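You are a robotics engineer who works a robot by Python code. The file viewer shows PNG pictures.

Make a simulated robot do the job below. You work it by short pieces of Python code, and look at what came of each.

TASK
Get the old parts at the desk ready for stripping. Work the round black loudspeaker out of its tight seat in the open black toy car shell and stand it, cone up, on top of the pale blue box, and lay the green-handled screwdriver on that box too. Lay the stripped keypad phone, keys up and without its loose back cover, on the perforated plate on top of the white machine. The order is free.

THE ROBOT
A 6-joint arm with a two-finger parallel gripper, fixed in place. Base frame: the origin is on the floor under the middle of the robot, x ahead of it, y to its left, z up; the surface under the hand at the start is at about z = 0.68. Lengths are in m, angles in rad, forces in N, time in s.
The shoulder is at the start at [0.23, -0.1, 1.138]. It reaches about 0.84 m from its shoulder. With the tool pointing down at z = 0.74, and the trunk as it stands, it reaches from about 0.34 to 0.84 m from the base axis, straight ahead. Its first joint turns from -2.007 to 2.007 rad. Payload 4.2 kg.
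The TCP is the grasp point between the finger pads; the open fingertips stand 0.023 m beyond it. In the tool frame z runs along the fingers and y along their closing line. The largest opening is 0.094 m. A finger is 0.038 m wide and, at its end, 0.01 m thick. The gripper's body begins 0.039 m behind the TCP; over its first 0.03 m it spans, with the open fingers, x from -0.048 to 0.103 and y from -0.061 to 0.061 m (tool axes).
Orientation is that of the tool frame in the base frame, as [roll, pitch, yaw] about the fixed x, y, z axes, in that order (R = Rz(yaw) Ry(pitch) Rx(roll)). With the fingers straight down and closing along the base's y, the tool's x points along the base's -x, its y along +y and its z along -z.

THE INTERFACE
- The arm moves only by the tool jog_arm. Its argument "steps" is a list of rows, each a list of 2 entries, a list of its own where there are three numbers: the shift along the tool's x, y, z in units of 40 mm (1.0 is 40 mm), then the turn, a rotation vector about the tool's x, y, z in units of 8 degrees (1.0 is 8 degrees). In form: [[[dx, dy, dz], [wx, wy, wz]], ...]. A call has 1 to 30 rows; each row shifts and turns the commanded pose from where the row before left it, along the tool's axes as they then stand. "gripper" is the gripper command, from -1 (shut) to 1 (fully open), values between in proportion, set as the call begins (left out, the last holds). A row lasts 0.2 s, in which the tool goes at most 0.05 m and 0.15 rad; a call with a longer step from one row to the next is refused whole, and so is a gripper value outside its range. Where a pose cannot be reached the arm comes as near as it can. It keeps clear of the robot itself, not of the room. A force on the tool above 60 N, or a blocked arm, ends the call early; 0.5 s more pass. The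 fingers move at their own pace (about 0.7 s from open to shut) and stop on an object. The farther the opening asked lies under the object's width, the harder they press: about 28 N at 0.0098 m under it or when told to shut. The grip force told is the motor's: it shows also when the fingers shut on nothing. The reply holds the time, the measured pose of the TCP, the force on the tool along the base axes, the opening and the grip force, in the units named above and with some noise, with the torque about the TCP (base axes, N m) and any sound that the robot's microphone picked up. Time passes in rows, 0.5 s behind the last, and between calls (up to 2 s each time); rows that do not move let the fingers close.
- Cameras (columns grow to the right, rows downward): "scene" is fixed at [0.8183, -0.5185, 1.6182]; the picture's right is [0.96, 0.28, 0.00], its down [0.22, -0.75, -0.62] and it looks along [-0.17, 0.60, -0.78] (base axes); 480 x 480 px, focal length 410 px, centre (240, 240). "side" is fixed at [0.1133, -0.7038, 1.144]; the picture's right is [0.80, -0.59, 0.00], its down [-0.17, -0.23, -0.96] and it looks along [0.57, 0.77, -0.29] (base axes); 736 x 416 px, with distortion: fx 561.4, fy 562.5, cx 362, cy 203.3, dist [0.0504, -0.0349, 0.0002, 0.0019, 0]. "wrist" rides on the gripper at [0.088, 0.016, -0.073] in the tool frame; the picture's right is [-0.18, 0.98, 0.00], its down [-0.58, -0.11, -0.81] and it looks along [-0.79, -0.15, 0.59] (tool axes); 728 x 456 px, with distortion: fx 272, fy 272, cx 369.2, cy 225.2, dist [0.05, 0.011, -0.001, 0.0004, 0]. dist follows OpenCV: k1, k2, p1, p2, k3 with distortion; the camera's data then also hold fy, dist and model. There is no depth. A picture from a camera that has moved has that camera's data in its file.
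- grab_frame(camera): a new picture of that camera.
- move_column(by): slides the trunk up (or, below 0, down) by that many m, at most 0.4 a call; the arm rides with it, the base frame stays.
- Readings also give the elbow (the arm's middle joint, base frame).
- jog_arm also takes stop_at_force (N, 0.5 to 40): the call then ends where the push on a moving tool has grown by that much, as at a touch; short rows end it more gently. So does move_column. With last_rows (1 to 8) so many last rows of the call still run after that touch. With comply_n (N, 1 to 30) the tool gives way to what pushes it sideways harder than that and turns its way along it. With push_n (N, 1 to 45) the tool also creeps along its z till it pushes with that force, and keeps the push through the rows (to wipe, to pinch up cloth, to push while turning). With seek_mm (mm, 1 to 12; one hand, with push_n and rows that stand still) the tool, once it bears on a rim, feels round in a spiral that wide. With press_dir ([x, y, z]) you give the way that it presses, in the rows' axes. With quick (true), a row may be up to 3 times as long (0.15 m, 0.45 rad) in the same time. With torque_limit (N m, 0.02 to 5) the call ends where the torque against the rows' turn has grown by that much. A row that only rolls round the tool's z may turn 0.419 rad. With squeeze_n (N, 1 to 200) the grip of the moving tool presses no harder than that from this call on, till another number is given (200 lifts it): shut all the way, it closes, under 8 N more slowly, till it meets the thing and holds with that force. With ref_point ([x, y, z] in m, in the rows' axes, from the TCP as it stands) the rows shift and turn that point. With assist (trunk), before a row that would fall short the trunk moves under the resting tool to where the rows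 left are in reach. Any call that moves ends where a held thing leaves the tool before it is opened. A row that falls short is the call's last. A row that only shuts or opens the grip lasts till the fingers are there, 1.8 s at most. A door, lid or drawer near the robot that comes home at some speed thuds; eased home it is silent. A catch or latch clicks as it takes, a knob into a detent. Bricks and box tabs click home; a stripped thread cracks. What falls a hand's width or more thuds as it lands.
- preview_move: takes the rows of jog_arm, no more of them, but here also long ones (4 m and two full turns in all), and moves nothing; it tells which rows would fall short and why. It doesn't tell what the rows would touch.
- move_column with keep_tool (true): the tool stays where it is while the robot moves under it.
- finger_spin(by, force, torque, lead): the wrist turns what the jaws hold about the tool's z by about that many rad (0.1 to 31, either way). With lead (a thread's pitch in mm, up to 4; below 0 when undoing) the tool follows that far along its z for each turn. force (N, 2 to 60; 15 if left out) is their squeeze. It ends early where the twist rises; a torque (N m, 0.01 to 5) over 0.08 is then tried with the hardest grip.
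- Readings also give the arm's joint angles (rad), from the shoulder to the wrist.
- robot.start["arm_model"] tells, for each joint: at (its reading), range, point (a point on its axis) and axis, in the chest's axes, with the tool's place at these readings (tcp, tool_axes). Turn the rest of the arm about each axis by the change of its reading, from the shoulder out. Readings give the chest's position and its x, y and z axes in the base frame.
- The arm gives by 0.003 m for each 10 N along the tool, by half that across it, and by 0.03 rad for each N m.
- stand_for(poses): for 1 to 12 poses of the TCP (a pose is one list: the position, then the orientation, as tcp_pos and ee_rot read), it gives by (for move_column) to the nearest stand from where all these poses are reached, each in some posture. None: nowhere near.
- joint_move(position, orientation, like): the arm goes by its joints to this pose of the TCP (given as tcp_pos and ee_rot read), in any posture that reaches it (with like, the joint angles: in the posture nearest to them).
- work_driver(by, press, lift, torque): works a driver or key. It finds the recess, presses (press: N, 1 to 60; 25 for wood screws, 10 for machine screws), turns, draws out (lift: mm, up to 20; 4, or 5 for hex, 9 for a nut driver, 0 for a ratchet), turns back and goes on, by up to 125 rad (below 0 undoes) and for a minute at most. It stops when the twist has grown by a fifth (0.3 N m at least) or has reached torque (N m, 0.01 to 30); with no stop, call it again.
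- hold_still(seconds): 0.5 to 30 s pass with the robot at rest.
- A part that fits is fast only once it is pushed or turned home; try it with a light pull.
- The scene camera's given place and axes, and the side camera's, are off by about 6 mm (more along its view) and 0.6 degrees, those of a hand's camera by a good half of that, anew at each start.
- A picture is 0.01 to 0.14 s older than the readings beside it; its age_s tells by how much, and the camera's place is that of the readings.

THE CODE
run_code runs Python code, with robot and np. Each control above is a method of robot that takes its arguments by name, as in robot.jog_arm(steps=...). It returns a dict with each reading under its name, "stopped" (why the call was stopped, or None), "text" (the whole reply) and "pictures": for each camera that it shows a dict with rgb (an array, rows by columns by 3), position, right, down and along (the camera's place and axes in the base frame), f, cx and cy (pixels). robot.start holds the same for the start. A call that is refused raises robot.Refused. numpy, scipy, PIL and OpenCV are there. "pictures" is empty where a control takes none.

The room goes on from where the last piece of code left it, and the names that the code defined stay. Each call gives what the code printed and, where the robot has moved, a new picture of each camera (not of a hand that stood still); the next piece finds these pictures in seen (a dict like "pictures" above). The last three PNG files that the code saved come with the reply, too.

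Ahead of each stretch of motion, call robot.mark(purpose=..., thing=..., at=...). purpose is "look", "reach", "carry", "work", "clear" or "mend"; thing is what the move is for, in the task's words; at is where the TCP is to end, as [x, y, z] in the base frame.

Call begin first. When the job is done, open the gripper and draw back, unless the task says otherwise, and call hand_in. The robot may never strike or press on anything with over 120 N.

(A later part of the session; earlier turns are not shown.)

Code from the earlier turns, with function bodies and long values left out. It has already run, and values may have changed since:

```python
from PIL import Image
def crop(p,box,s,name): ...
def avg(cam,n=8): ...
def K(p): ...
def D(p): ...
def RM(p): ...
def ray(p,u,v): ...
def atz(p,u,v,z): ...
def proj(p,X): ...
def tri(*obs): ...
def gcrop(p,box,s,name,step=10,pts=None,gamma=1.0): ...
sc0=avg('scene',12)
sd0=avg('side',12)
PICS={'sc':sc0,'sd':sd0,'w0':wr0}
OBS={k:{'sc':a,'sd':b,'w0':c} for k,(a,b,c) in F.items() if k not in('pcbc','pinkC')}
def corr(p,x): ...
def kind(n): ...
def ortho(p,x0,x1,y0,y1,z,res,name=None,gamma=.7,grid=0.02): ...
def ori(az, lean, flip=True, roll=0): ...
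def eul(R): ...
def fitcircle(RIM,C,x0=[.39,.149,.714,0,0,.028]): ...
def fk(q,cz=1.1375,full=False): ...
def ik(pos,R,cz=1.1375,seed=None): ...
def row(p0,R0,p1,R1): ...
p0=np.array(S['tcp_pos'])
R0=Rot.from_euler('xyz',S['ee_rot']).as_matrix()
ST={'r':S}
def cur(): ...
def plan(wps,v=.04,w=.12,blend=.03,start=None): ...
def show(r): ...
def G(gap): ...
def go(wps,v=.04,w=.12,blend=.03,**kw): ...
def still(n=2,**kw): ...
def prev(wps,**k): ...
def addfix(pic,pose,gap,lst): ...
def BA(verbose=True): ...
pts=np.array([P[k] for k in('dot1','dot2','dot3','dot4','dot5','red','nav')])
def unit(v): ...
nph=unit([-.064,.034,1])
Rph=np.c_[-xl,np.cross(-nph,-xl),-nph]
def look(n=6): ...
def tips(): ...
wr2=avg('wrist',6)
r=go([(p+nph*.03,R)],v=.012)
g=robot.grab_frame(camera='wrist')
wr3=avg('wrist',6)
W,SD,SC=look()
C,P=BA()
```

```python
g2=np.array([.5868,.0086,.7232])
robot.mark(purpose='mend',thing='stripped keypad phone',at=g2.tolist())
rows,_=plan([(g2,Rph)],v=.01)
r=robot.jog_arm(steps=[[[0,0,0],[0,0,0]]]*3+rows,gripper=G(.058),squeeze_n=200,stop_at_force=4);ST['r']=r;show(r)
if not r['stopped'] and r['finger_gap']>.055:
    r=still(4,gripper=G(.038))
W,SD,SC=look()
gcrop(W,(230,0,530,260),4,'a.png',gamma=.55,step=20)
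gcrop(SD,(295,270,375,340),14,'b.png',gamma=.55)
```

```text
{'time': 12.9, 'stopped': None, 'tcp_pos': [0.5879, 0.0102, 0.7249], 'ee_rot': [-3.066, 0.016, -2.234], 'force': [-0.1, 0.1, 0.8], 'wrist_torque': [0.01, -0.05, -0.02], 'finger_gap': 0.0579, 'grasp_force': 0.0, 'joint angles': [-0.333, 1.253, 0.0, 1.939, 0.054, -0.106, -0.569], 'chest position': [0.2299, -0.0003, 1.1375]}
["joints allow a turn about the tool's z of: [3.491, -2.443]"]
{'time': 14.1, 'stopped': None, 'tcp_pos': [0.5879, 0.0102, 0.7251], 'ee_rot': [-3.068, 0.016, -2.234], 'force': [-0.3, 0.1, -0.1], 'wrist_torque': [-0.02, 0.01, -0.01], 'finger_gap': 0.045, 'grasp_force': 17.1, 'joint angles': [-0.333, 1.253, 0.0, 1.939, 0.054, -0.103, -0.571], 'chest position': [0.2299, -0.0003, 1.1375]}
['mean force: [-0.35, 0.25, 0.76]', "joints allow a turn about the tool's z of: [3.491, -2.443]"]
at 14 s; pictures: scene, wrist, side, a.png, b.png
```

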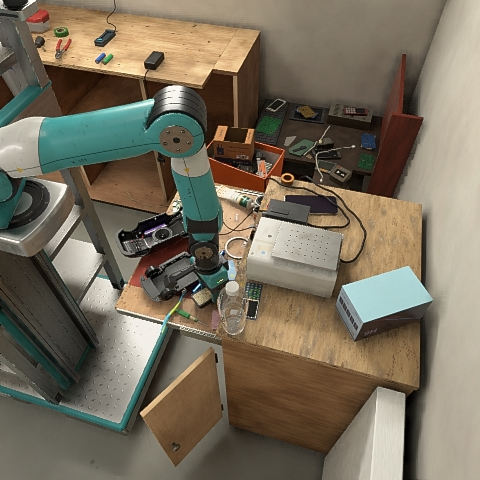

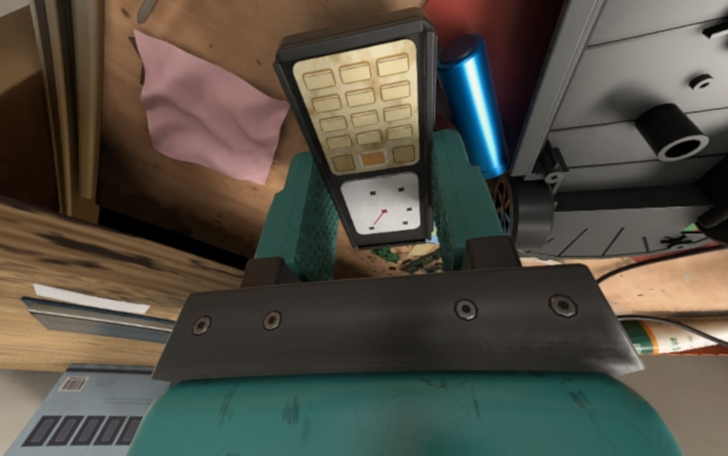

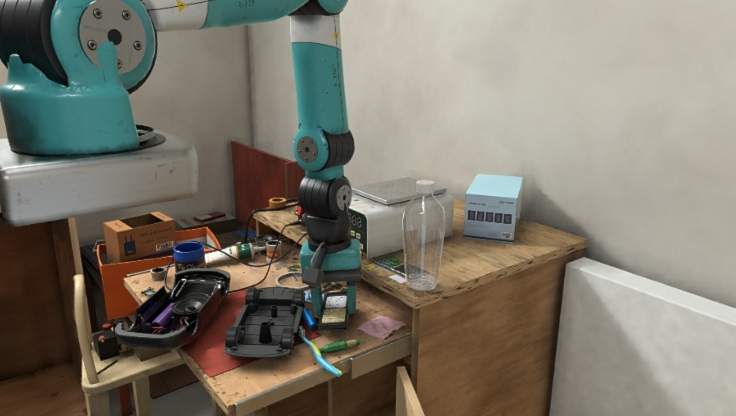

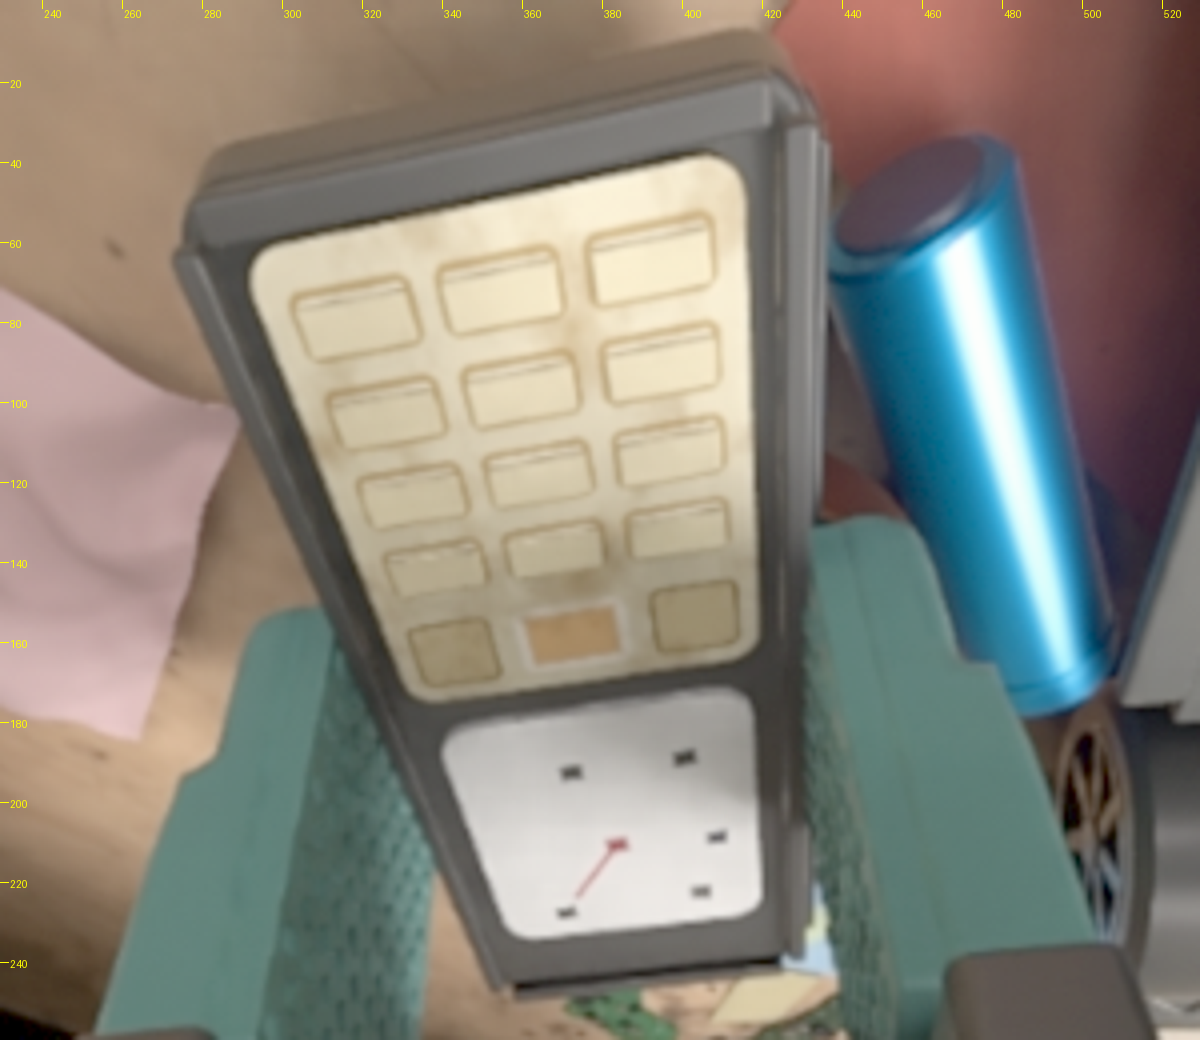

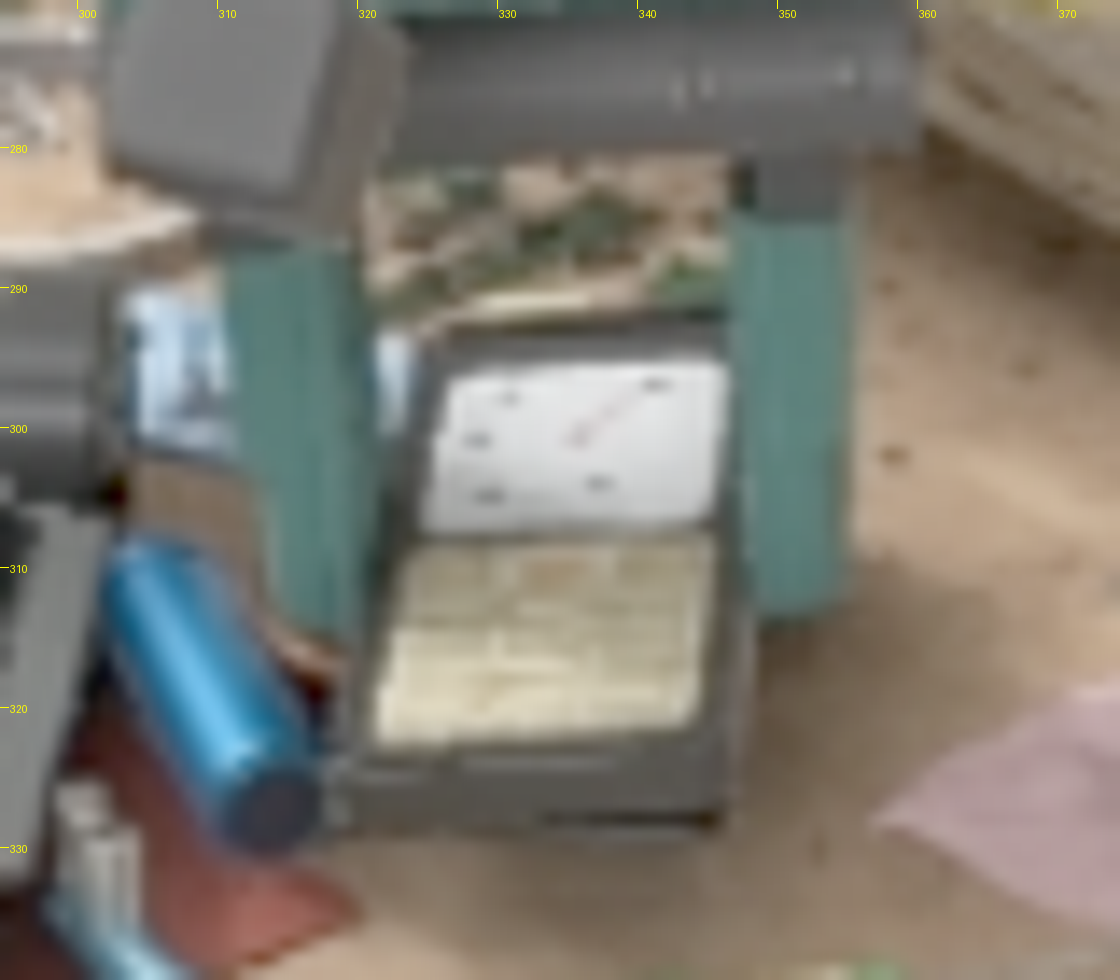

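```python
def pair(a,b,box,s,name,gamma=.6,vert=False):
    ims=[]
    for x in (a,b):
        gcrop(x,box,s,'/tmp/t.bmp',gamma=gamma);ims.append(Image.open('/tmp/t.bmp').copy())
    w,h=ims[0].size
    im=Image.new('RGB',(w,h*2) if vert else (w*2,h));im.paste(ims[0],(0,0));im.paste(ims[1],(0,h) if vert else (w,0));im.save(name)
pair(sd0,SD,(105,265,365,380),5,'a.png',vert=True)
pair(sc0,SC,(110,200,230,340),7,'b.png')
```

```text
at 14 s; pictures: a.png, b.png
```

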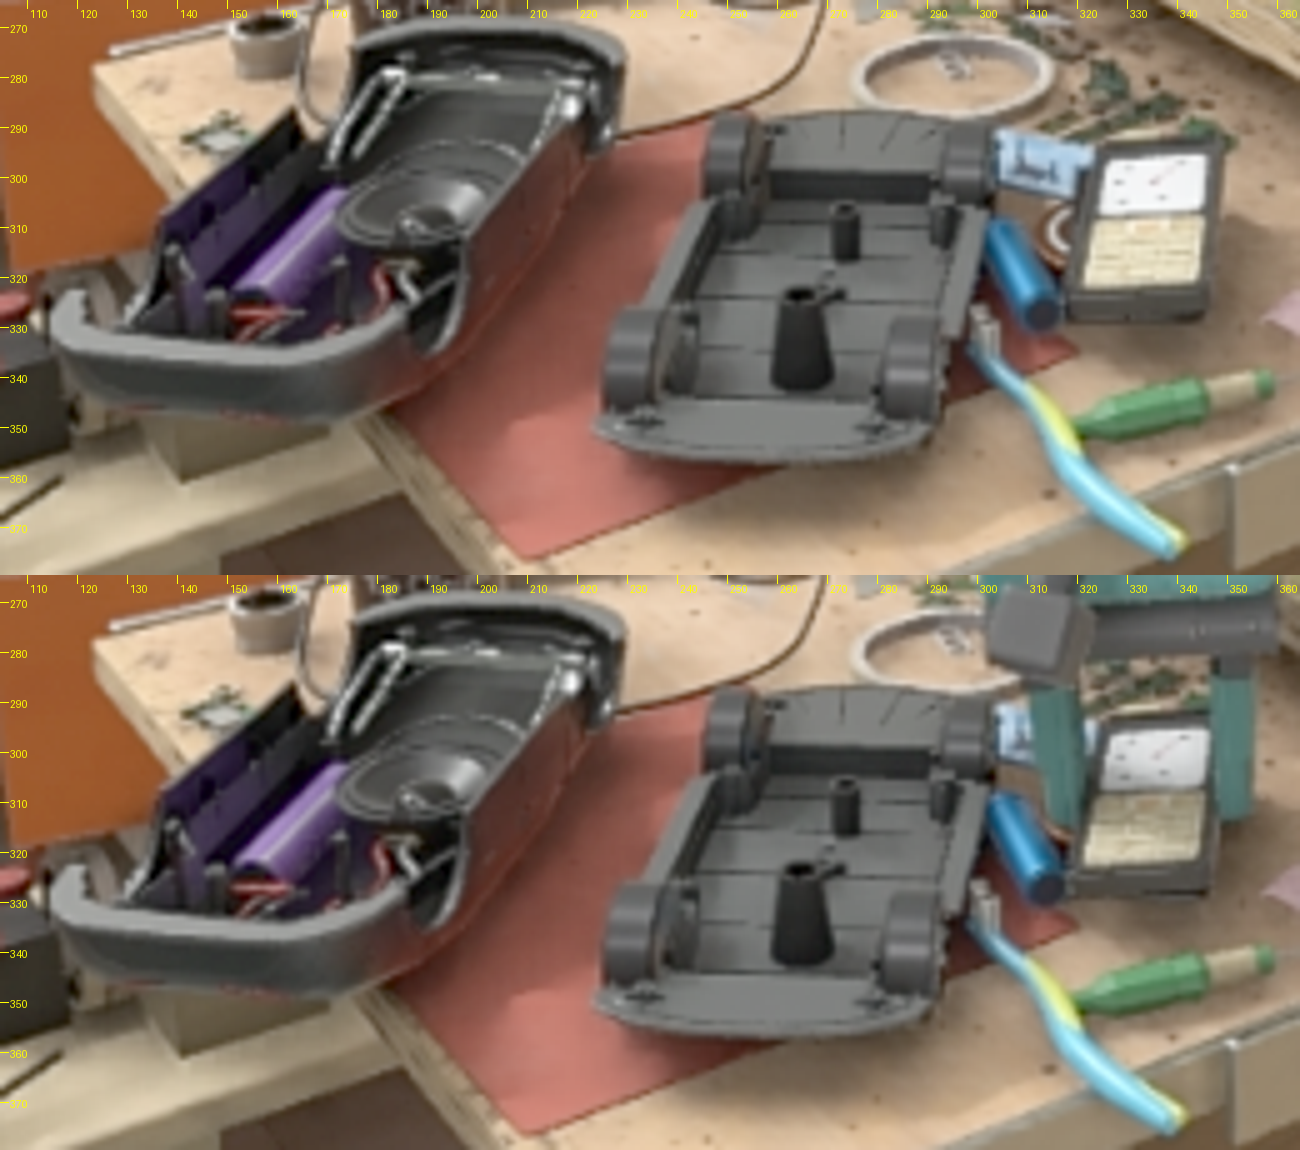

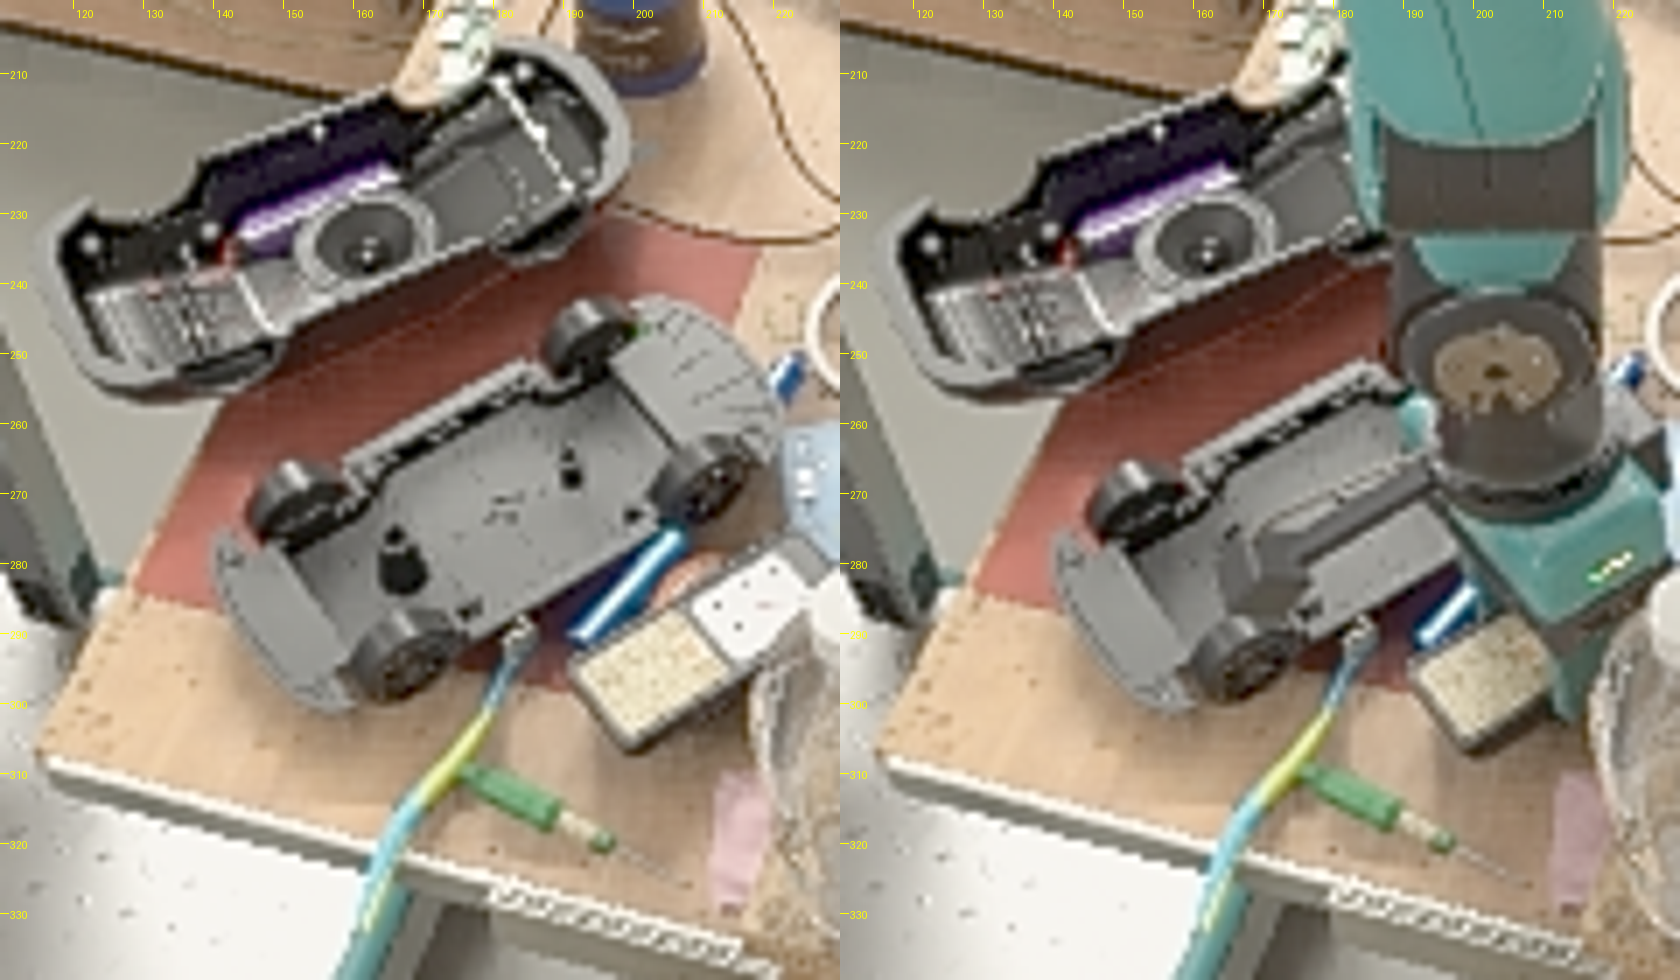

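```python
robot.mark(purpose='carry',thing='stripped keypad phone',at=[.803,.104,.885])
p,R=cur()
r=go([(p+nph*.02,R)],v=.007)
W,SD,SC=look()
gcrop(W,(230,0,530,260),4,'a.png',gamma=.55,step=20)
gcrop(SD,(295,260,375,340),14,'b.png',gamma=.55)
```

```text
{'time': 15.6, 'stopped': None, 'tcp_pos': [0.5867, 0.0105, 0.7436], 'ee_rot': [-3.068, 0.016, -2.234], 'force': [0.1, -0.6, -0.2], 'wrist_torque': [-0.01, -0.01, 0.01], 'finger_gap': 0.045, 'grasp_force': 17.1, 'joint angles': [-0.335, 1.197, 0.0, 1.984, 0.054, -0.093, -0.567], 'chest position': [0.2298, -0.0003, 1.1375]}
["joints allow a turn about the tool's z of: [3.491, -2.443]"]
err [ 0.0001 -0.0004 -0.0014] [0. 0. 0.]
at 16 s; pictures: scene, wrist, side, a.png, b.png
```

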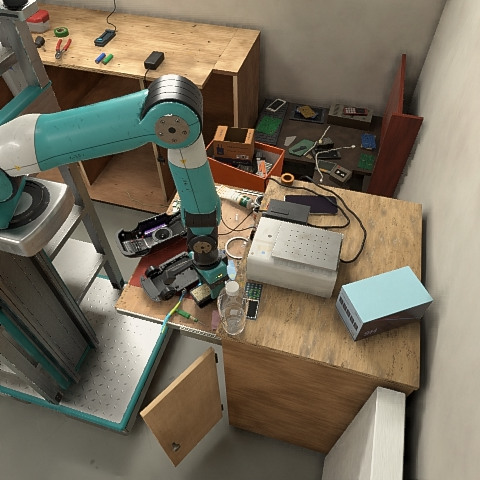

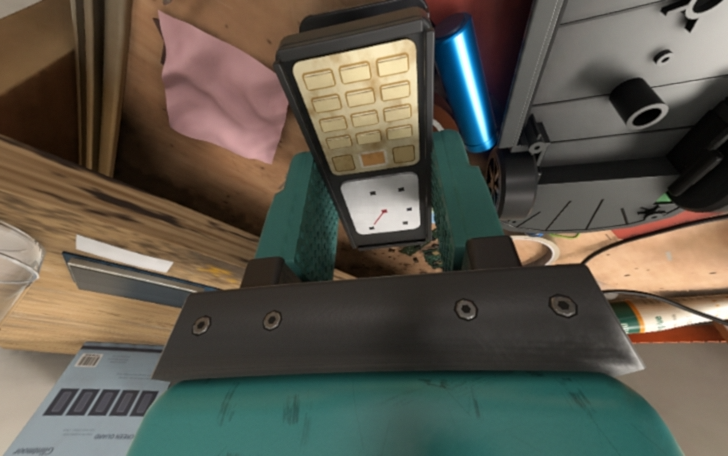

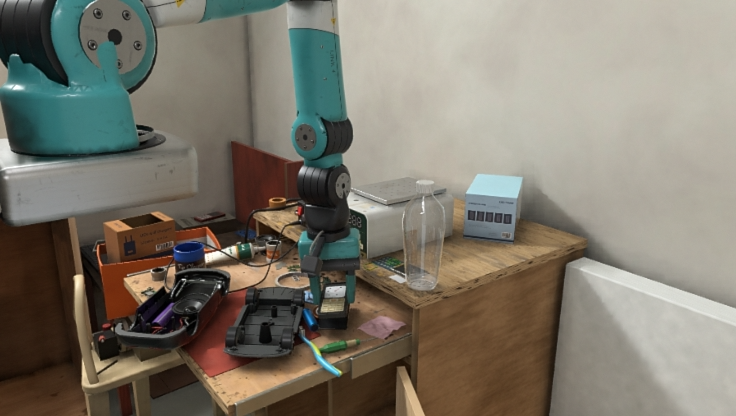

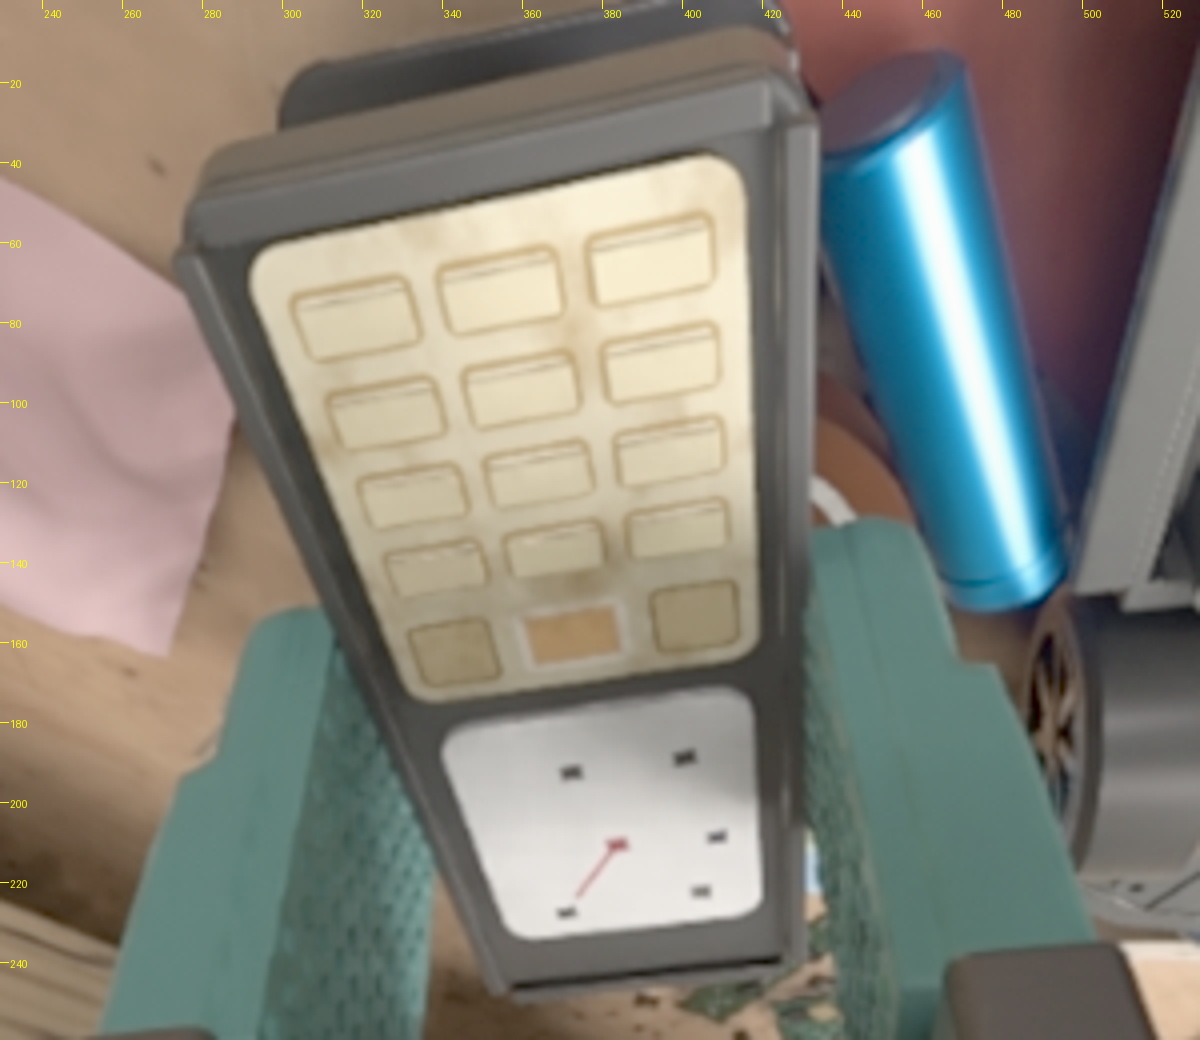

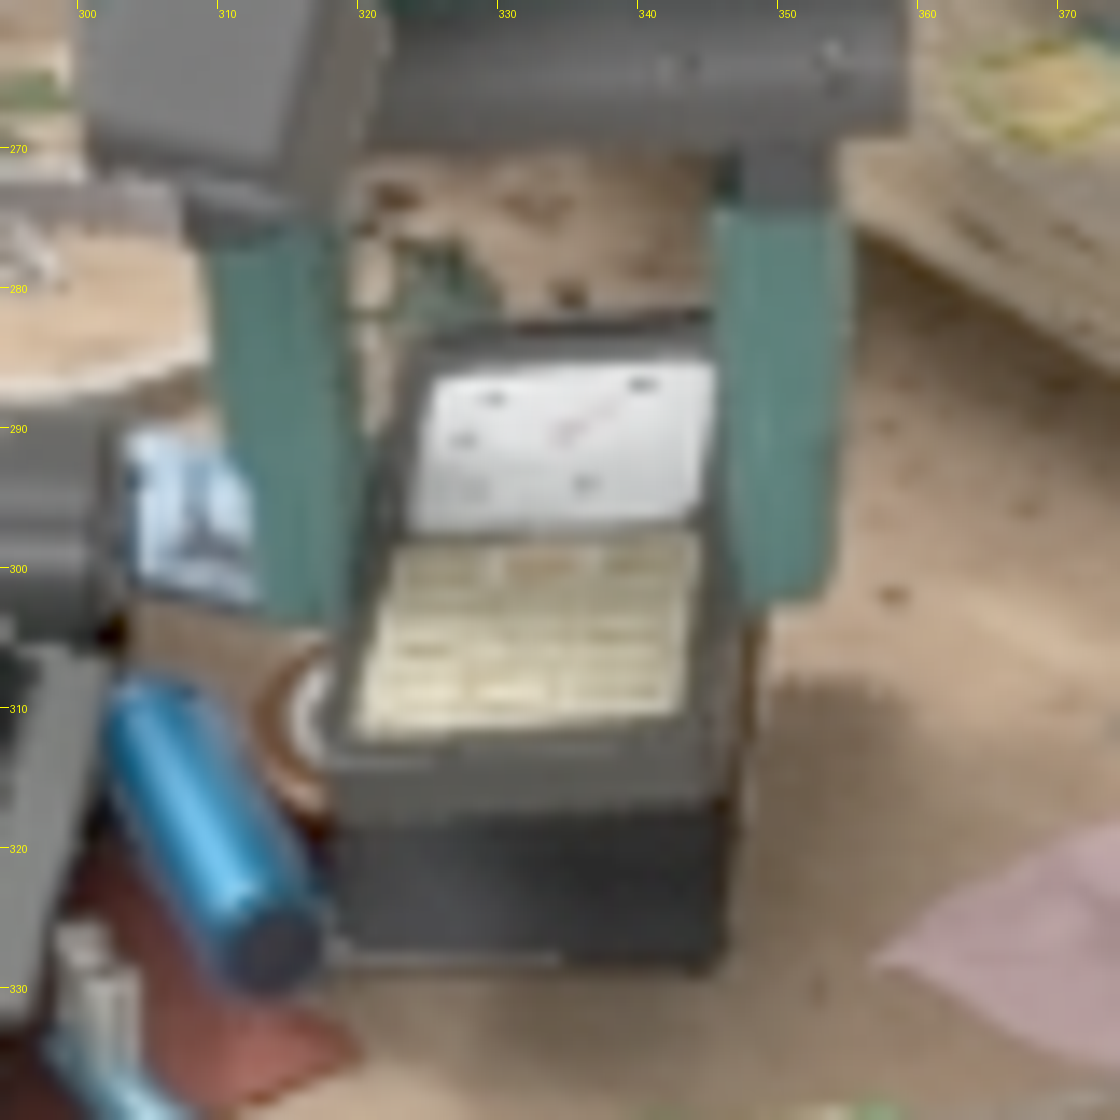

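```python
p,R=cur()
Rpl=ori(8,0,False)
wps=[([.585,.025,.86],ori(45,0,False)),([.64,.06,.935],ori(32,0,False)),([.79,.10,.935],Rpl),([.802,.104,.897],Rpl)]
ps=prev(wps,v=.035,blend=.035);print(np.array([a for a,b in ps]).round(3))
r=go(wps,v=.035,blend=.035)
p,R=cur()
r=go([(p+[0,0,-.016],R)],v=.002,stop_at_force=2.5)
W,SD,SC=look()
gcrop(W,(230,0,530,260),4,'a.png',gamma=.7,step=20)
gcrop(SD,(340,140,460,215),10,'b.png',gamma=.7)
```

```text
14 every row is in reach
[[0.587 0.012 0.755]
 [0.586 0.015 0.778]
 [0.586 0.019 0.812]
 [0.587 0.024 0.845]
 [0.598 0.033 0.875]
 [0.615 0.044 0.901]
 [0.636 0.056 0.923]
 [0.664 0.066 0.934]
 [0.696 0.075 0.935]
 [0.729 0.084 0.935]
 [0.762 0.092 0.934]
 [0.787 0.1   0.923]
 [0.798 0.103 0.907]
 [0.802 0.104 0.897]]
{'time': 18.7, 'stopped': None, 'tcp_pos': [0.8016, 0.105, 0.8956], 'ee_rot': [-3.139, 0.002, -3.001], 'force': [0.0, -0.2, -0.8], 'wrist_torque': [0.01, -0.01, 0.02], 'finger_gap': 0.045, 'grasp_force': 16.7, 'joint angles': [-0.344, 1.194, 0.0, 1.031, 0.002, 0.916, 0.201], 'chest position': [0.2298, -0.0003, 1.1376]}
["joints allow a turn about the tool's z of: [2.793, -3.142]"]
err [-0.0004  0.001  -0.0014] [-0.13 -0.13  0.06]
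{'time': 21.2, 'stopped': "stopped in row 10: the force on the tool changed by as much as was asked; the commanded pose now lies on the row's line, as far along as the tool got", 'tcp_pos': [0.8012, 0.1038, 0.8851], 'ee_rot': [-3.141, 0.0, -3.0], 'force': [0.3, -0.4, 1.2], 'wrist_torque': [0.0, 0.07, -0.03], 'finger_gap': 0.045, 'grasp_force': 17.2, 'joint angles': [-0.344, 1.213, 0.0, 1.028, 0.002, 0.901, 0.201], 'chest position': [0.2299, -0.0003, 1.1375]}
["joints allow a turn about the tool's z of: [2.793, -3.142]", "stopped in row 10: the force on the tool changed by as much as was asked; the commanded pose now lies on the row's line, as far along as the tool got"]
err [-0.0004 -0.0012  0.0055] [0.1  0.13 0.06]
at 21 s; pictures: scene, wrist, side, a.png, b.png
```

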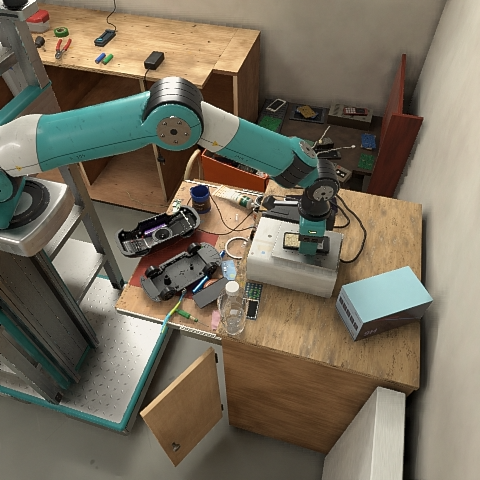

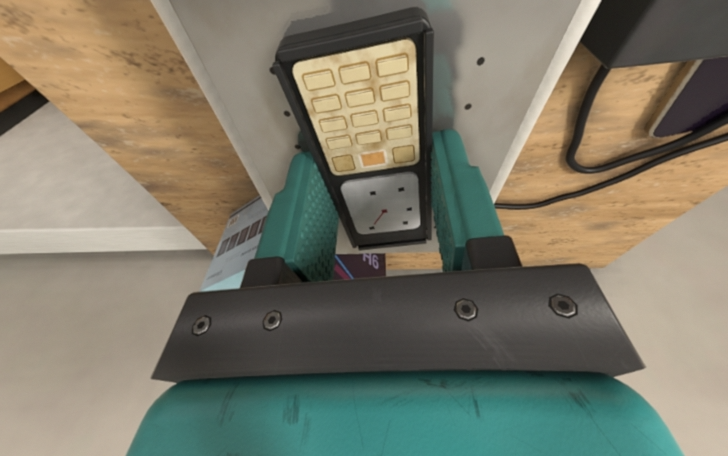

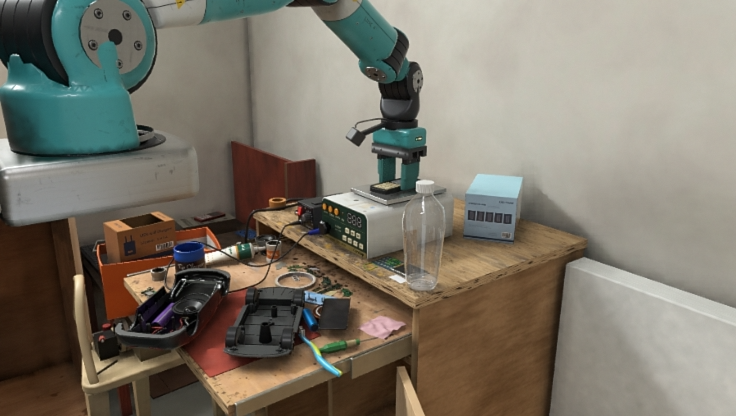

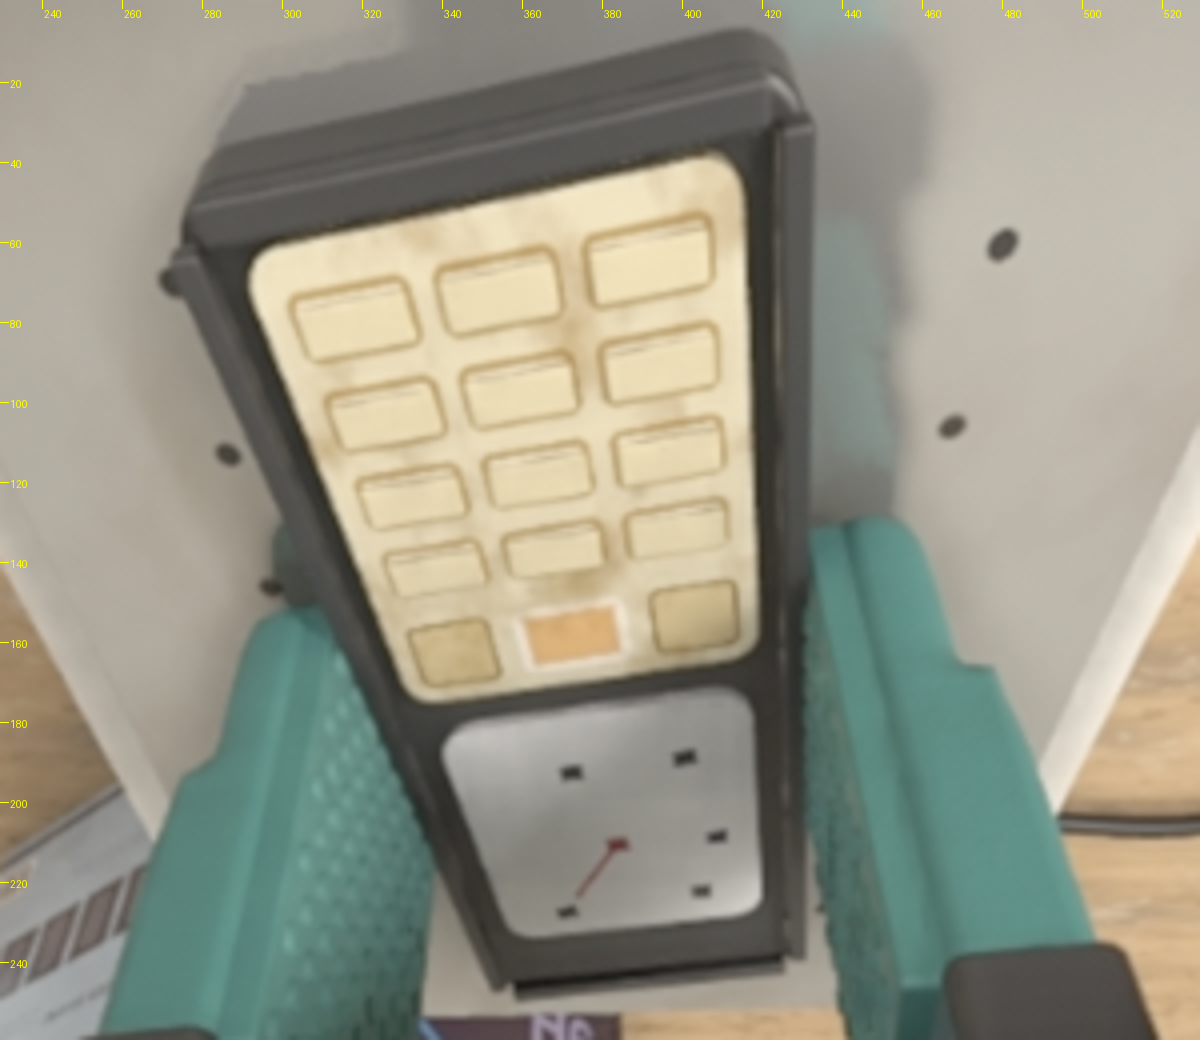

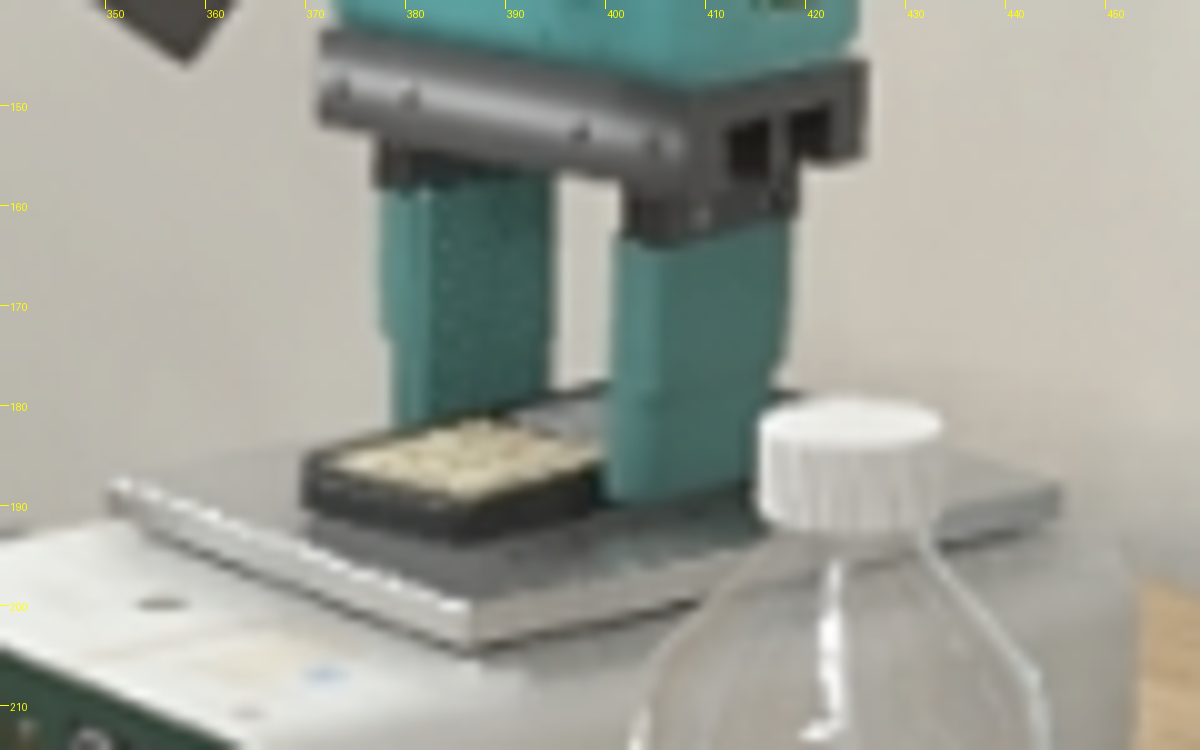

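```python
gcrop(sc0,(165,85,205,135),20,'a.png',gamma=.6,step=5)
for uv in [(186.5,104.5),(192.5,97),(188,120.5),(194,112)]:
    o,d=ray(C['sc'],*uv);X=o+d*(p0[0]+.048-o[0])/d[0];print(uv,(R0.T@(X-p0)).round(4))
o,d=ray(C['sd'],287.5,327.5)
for y in(-.035,-.025,-.015):print((o+d*(y-o[1])/d[1]).round(4))
print(tri((C['sc'],164.5,288.8),(C['sd'],287,329)))
gcrop(SC,(135,275,225,335),14,'b.png',gamma=.6,step=5)
a=ortho(SC,.49,.63,-.11,-.02,.687,.0002,grid=.01);b=ortho(SD,.49,.63,-.11,-.02,.687,.0002,grid=.01);c=ortho(C['w0'],.49,.63,-.11,-.02,.687,.0002,grid=.01)
im=Image.new('RGB',(a.width,a.height*3));[im.paste(x,(0,i*a.height)) for i,x in enumerate((a,b,c))];im.save('c.png')
for lean in (30,36,40):
    print(lean,ik(np.array([.54,-.068,.711]),ori(-13,lean,True),seed=[-.2,1.2,0,2.2,0,-.8,-2.6]))
for az in (0,-5,-10,-15):
  for lean,pos in ((38,[.975,.035,.883]),(42,[.985,.035,.883])):
    print(az,lean,ik(np.array(pos),ori(az,lean,True),seed=[-.2,1.4,0,.6,0,.5,-2.8]))
```

```text
(186.5, 104.5) [-0.048  -0.0219 -0.0858]
(192.5, 97) [-0.048   0.0089 -0.0826]
(188, 120.5) [-0.048  -0.0235 -0.0527]
(194, 112) [-0.048   0.0088 -0.0503]
[ 0.4744 -0.035   0.7246]
[ 0.4798 -0.025   0.7184]
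[ 0.4852 -0.015   0.7121]
(array([ 0.474 , -0.0322,  0.7218]), [0.0011, 0.0011])
30 (array([-0.388,  1.46 ,  0.   ,  2.229,  0.501, -0.926, -2.18 ]), 0.0)
36 (array([-0.514,  1.554,  0.   ,  2.225,  0.792, -0.979, -1.805]), 0.0)
40 (array([-0.597,  1.632,  0.   ,  2.214,  1.003, -0.977, -1.535]), 0.0)
0 38 (array([-0.225,  1.513,  0.   ,  0.501,  0.144,  0.465, -3.002]), 0.0063)
0 42 (array([-0.226,  1.538,  0.   ,  0.472,  0.154,  0.397, -3.002]), 0.0073)
-5 38 (array([-0.251,  1.592,  0.   ,  0.33 ,  0.243,  0.568, -3.002]), 0.0011)
-5 42 (array([-0.252,  1.613,  0.   ,  0.31 ,  0.251,  0.493, -3.002]), 0.003)
-10 38 (array([-0.273,  1.635,  0.   ,  0.24 ,  0.326,  0.615, -2.976]), 0.0044)
-10 42 (array([-0.275,  1.648,  0.   ,  0.238,  0.333,  0.532, -2.976]), 0.0067)
-15 38 (array([-0.291,  1.632,  0.   ,  0.248,  0.39 ,  0.612, -2.929]), 0.0092)
-15 42 (array([-0.293,  1.646,  0.   ,  0.245,  0.399,  0.529, -2.93 ]), 0.012)
at 21 s; pictures: a.png, b.png, c.png
```

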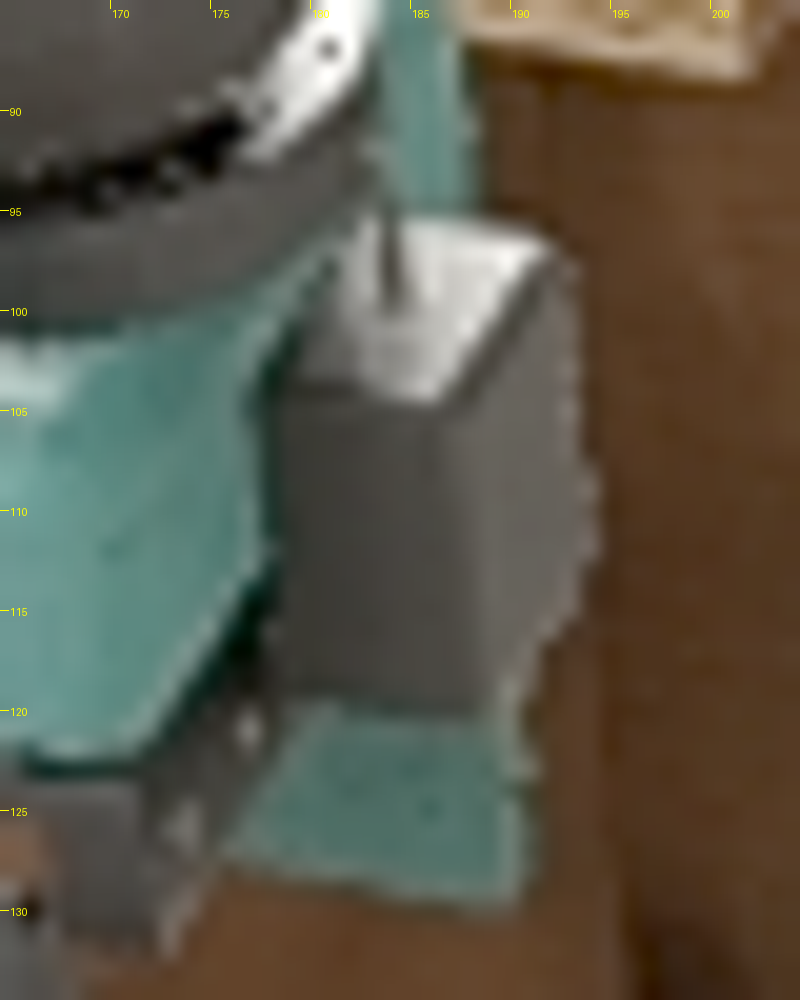

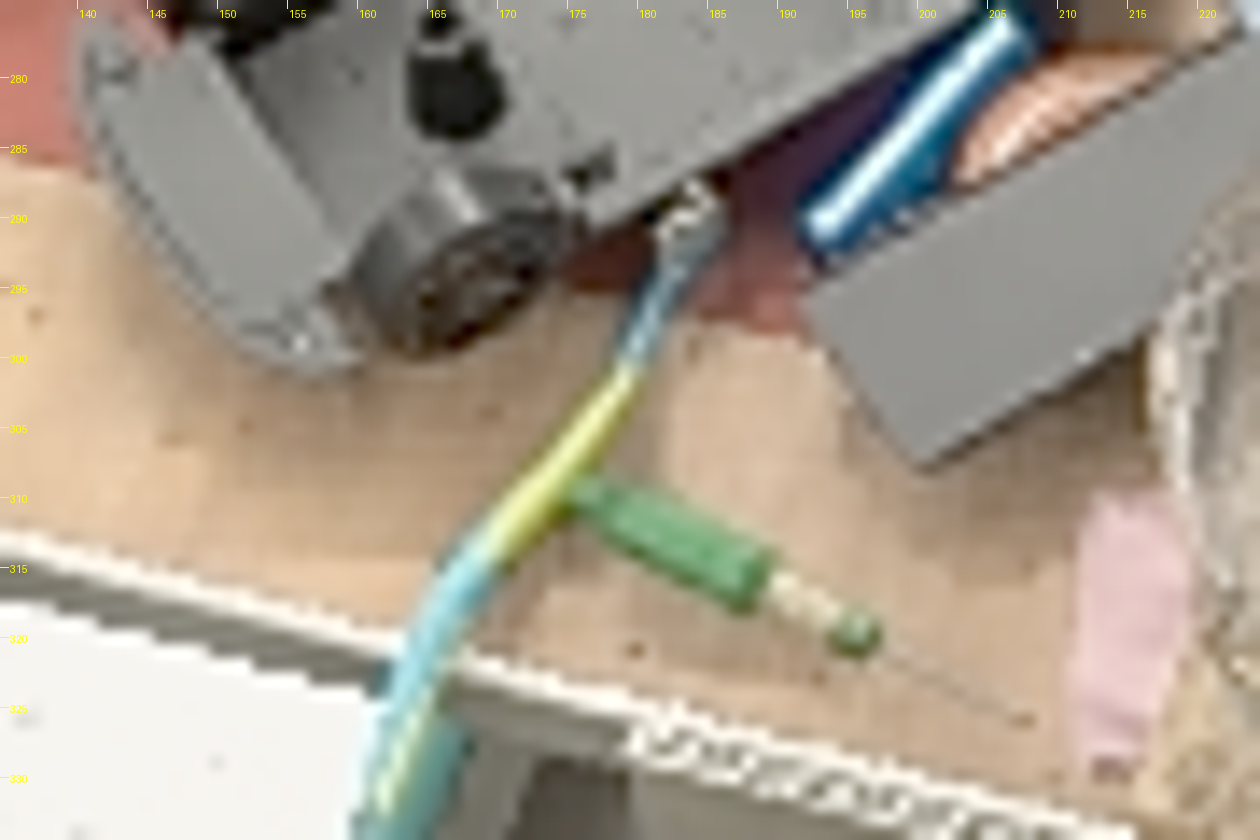

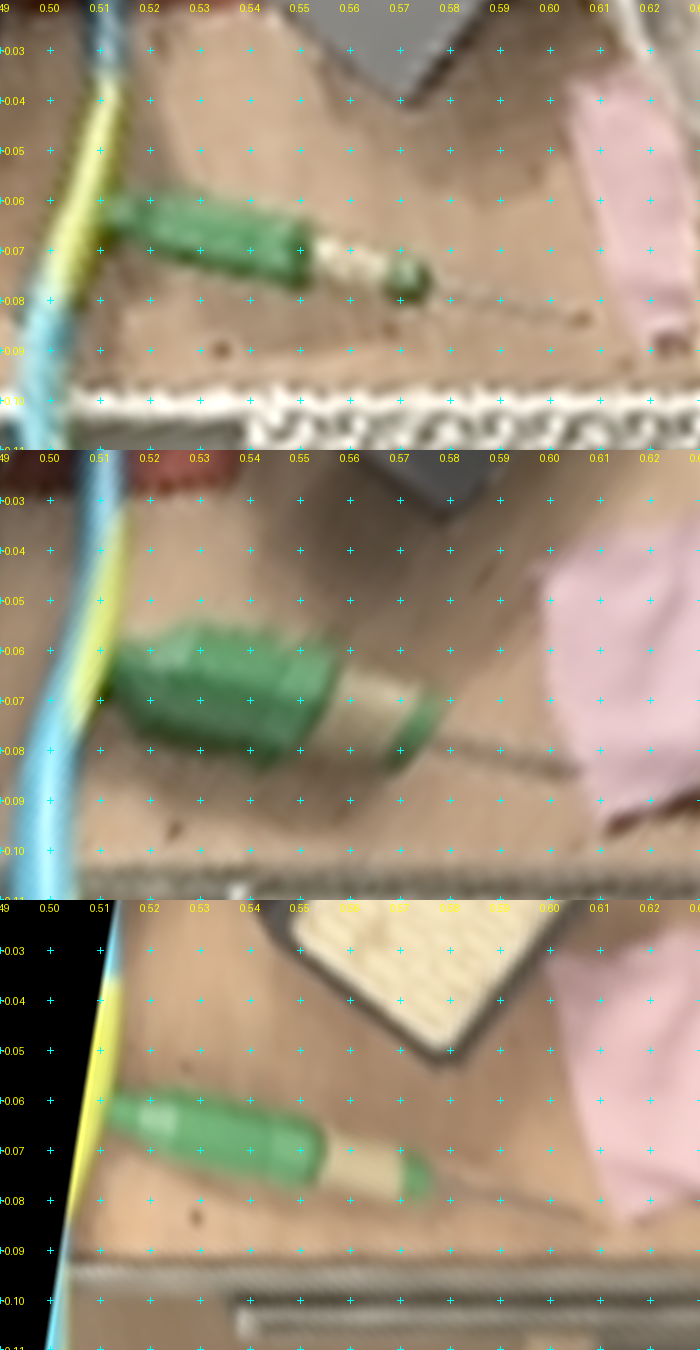

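```python
Rsd=ori(-13,32,True);ds=np.array([np.cos(np.radians(-13)),np.sin(np.radians(-13)),0])
corner=np.array([.5395,-.0682,.6815]);CORN=np.array([-.019,0,.023])
gsd=corner-Rsd@CORN;print(gsd)
HP=np.array([[sx*.019,sy*.045,.023] for sx in(1,-1) for sy in(1,-1)]+[[sx*.03,sy*.061,z] for sx in(1,-1) for sy in(1,0,-1) for z in(-.039,-.09)]+[[-.048,y,z] for y in(-.024,.01) for z in(-.05,-.086)]+[[x,y,z] for x,z in((.09,-.066),(.115,-.085),(.1,-.11)) for y in(-.002,.034)])
def clear(poses):
    m=[]
    for p,R in poses:
        X=p+HP@R.T
        db=np.hypot(np.maximum(np.hypot(X[:,0]-.679,X[:,1]+.102)-.033,0),np.maximum(X[:,2]-.931,0)).min()
        def bx(lo,hi): return np.linalg.norm(np.maximum(np.maximum(np.array(lo)-X,X-np.array(hi)),0),axis=1).min()
        m.append([db,bx([.655,.035,.7],[.89,.18,.87]),bx([.64,-.14,.7],[1.1,.45,.76])])
    print('min clearance bottle, machine, desk',np.min(m,0).round(3),np.argmin(m,0));return np.array(m)
p,R=cur()
pre=gsd+np.array([-.012,.003,.05])
wps=[(p+[0,0,.05],R),([.70,.08,.97],ori(8+45,0,False)),([.57,.02,.93],ori(8+120,0,False)),([.525,-.05,.84],ori(-15,22,True)),(pre,Rsd)]
ps=prev(wps,v=.04,w=.14,blend=.03);print(clear(ps).round(3).T)
q=np.array(r['joint angles'])
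for a,b in ps: q,e=ik(a,b,seed=q);print(a.round(3),q,e)
for uv in[(68,184),(72,205),(40,250)]:print(atz(C['sc'],*uv,1.03))
```

```text
[ 0.54332418 -0.06908288  0.71107357]
26 every row is in reach
min clearance bottle, machine, desk [0.06  0.005 0.071] [22  0 25]
[[0.141 0.143 0.141 0.135 0.13  0.126 0.119 0.115 0.11  0.106 0.103 0.099
  0.093 0.088 0.084 0.08  0.077 0.072 0.066 0.061 0.06  0.06  0.06  0.061
  0.064 0.067]
 [0.005 0.028 0.046 0.053 0.059 0.065 0.071 0.075 0.073 0.068 0.064 0.06
  0.056 0.052 0.048 0.046 0.049 0.052 0.055 0.065 0.078 0.091 0.102 0.105
  0.106 0.107]
 [0.115 0.138 0.156 0.163 0.169 0.175 0.181 0.185 0.183 0.178 0.174 0.17
  0.166 0.162 0.157 0.153 0.149 0.142 0.131 0.12  0.111 0.105 0.096 0.079
  0.072 0.071]]
[0.801 0.104 0.898] [-3.430e-01  1.186e+00  0.000e+00  1.041e+00  1.000e-03  9.150e-01
  2.000e-01] 0.0
[0.8   0.103 0.921] [-3.440e-01  1.135e+00  0.000e+00  1.068e+00  1.000e-03  9.380e-01
  1.880e-01] 0.0
[0.788 0.101 0.939] [-3.460e-01  1.066e+00  0.000e+00  1.157e+00  1.000e-03  9.190e-01
  1.010e-01] 0.0
[0.771 0.097 0.946] [-3.490e-01  1.002e+00  0.000e+00  1.271e+00  1.000e-03  8.680e-01
 -3.000e-02] 0.0
[0.753 0.092 0.952] [-0.353  0.944  0.     1.376  0.     0.821 -0.163] 0.0
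[0.735 0.088 0.958] [-0.357  0.889  0.     1.473  0.     0.779 -0.297] 0.0
[0.717 0.084 0.964] [-0.361  0.836  0.     1.564  0.     0.742 -0.43 ] 0.0
[0.7   0.079 0.968] [-0.365  0.791  0.     1.646  0.     0.704 -0.564] 0.0
[0.686 0.074 0.966] [-0.364  0.764  0.     1.717  0.     0.661 -0.702] 0.0
[0.672 0.067 0.961] [-0.362  0.743  0.     1.783 -0.     0.616 -0.842] 0.0
[0.659 0.061 0.957] [-0.359  0.724  0.     1.846 -0.     0.571 -0.981] 0.0
[0.645 0.055 0.953] [-0.357  0.707  0.     1.908  0.     0.527 -1.121] 0.0
[0.631 0.048 0.949] [-0.354  0.692  0.     1.967  0.     0.482 -1.261] 0.0
[0.618 0.042 0.945] [-0.351  0.678  0.     2.025  0.     0.438 -1.401] 0.0
[0.604 0.036 0.94 ] [-0.348  0.666  0.     2.082  0.     0.393 -1.542] 0.0
[0.59  0.029 0.936] [-0.345  0.657  0.     2.137  0.     0.348 -1.683] 0.0
[0.577 0.023 0.932] [-0.342  0.65   0.     2.191  0.003  0.299 -1.823] 0.0
[0.566 0.013 0.921] [-0.348  0.66   0.     2.251  0.031  0.207 -1.951] 0.0
[0.558 0.001 0.905] [-0.359  0.693  0.     2.315  0.081  0.063 -2.059] 0.0
[ 0.549 -0.012  0.889] [-0.367  0.74   0.     2.376  0.129 -0.098 -2.156] 0.0
[ 0.541 -0.025  0.872] [-0.372  0.802  0.     2.432  0.176 -0.272 -2.242] 0.0
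[ 0.533 -0.038  0.855] [-0.373  0.88   0.     2.481  0.225 -0.458 -2.316] 0.0
[ 0.527 -0.05   0.834] [-0.378  0.993  0.     2.504  0.294 -0.653 -2.34 ] 0.0
[ 0.528 -0.058  0.799] [-0.409  1.166  0.     2.465  0.423 -0.83  -2.223] 0.0
[ 0.53  -0.063  0.774] [-0.444  1.293  0.     2.415  0.55  -0.921 -2.081] 0.0
[ 0.531 -0.066  0.761] [-0.464  1.359  0.     2.386  0.627 -0.957 -1.995] 0.0
[ 0.29840136 -0.01692574  1.03      ]
[ 0.3381597  -0.06845238  1.03      ]
[ 0.34160537 -0.18508212  1.03      ]
at 21 s; pictures: scene, wrist, side
```

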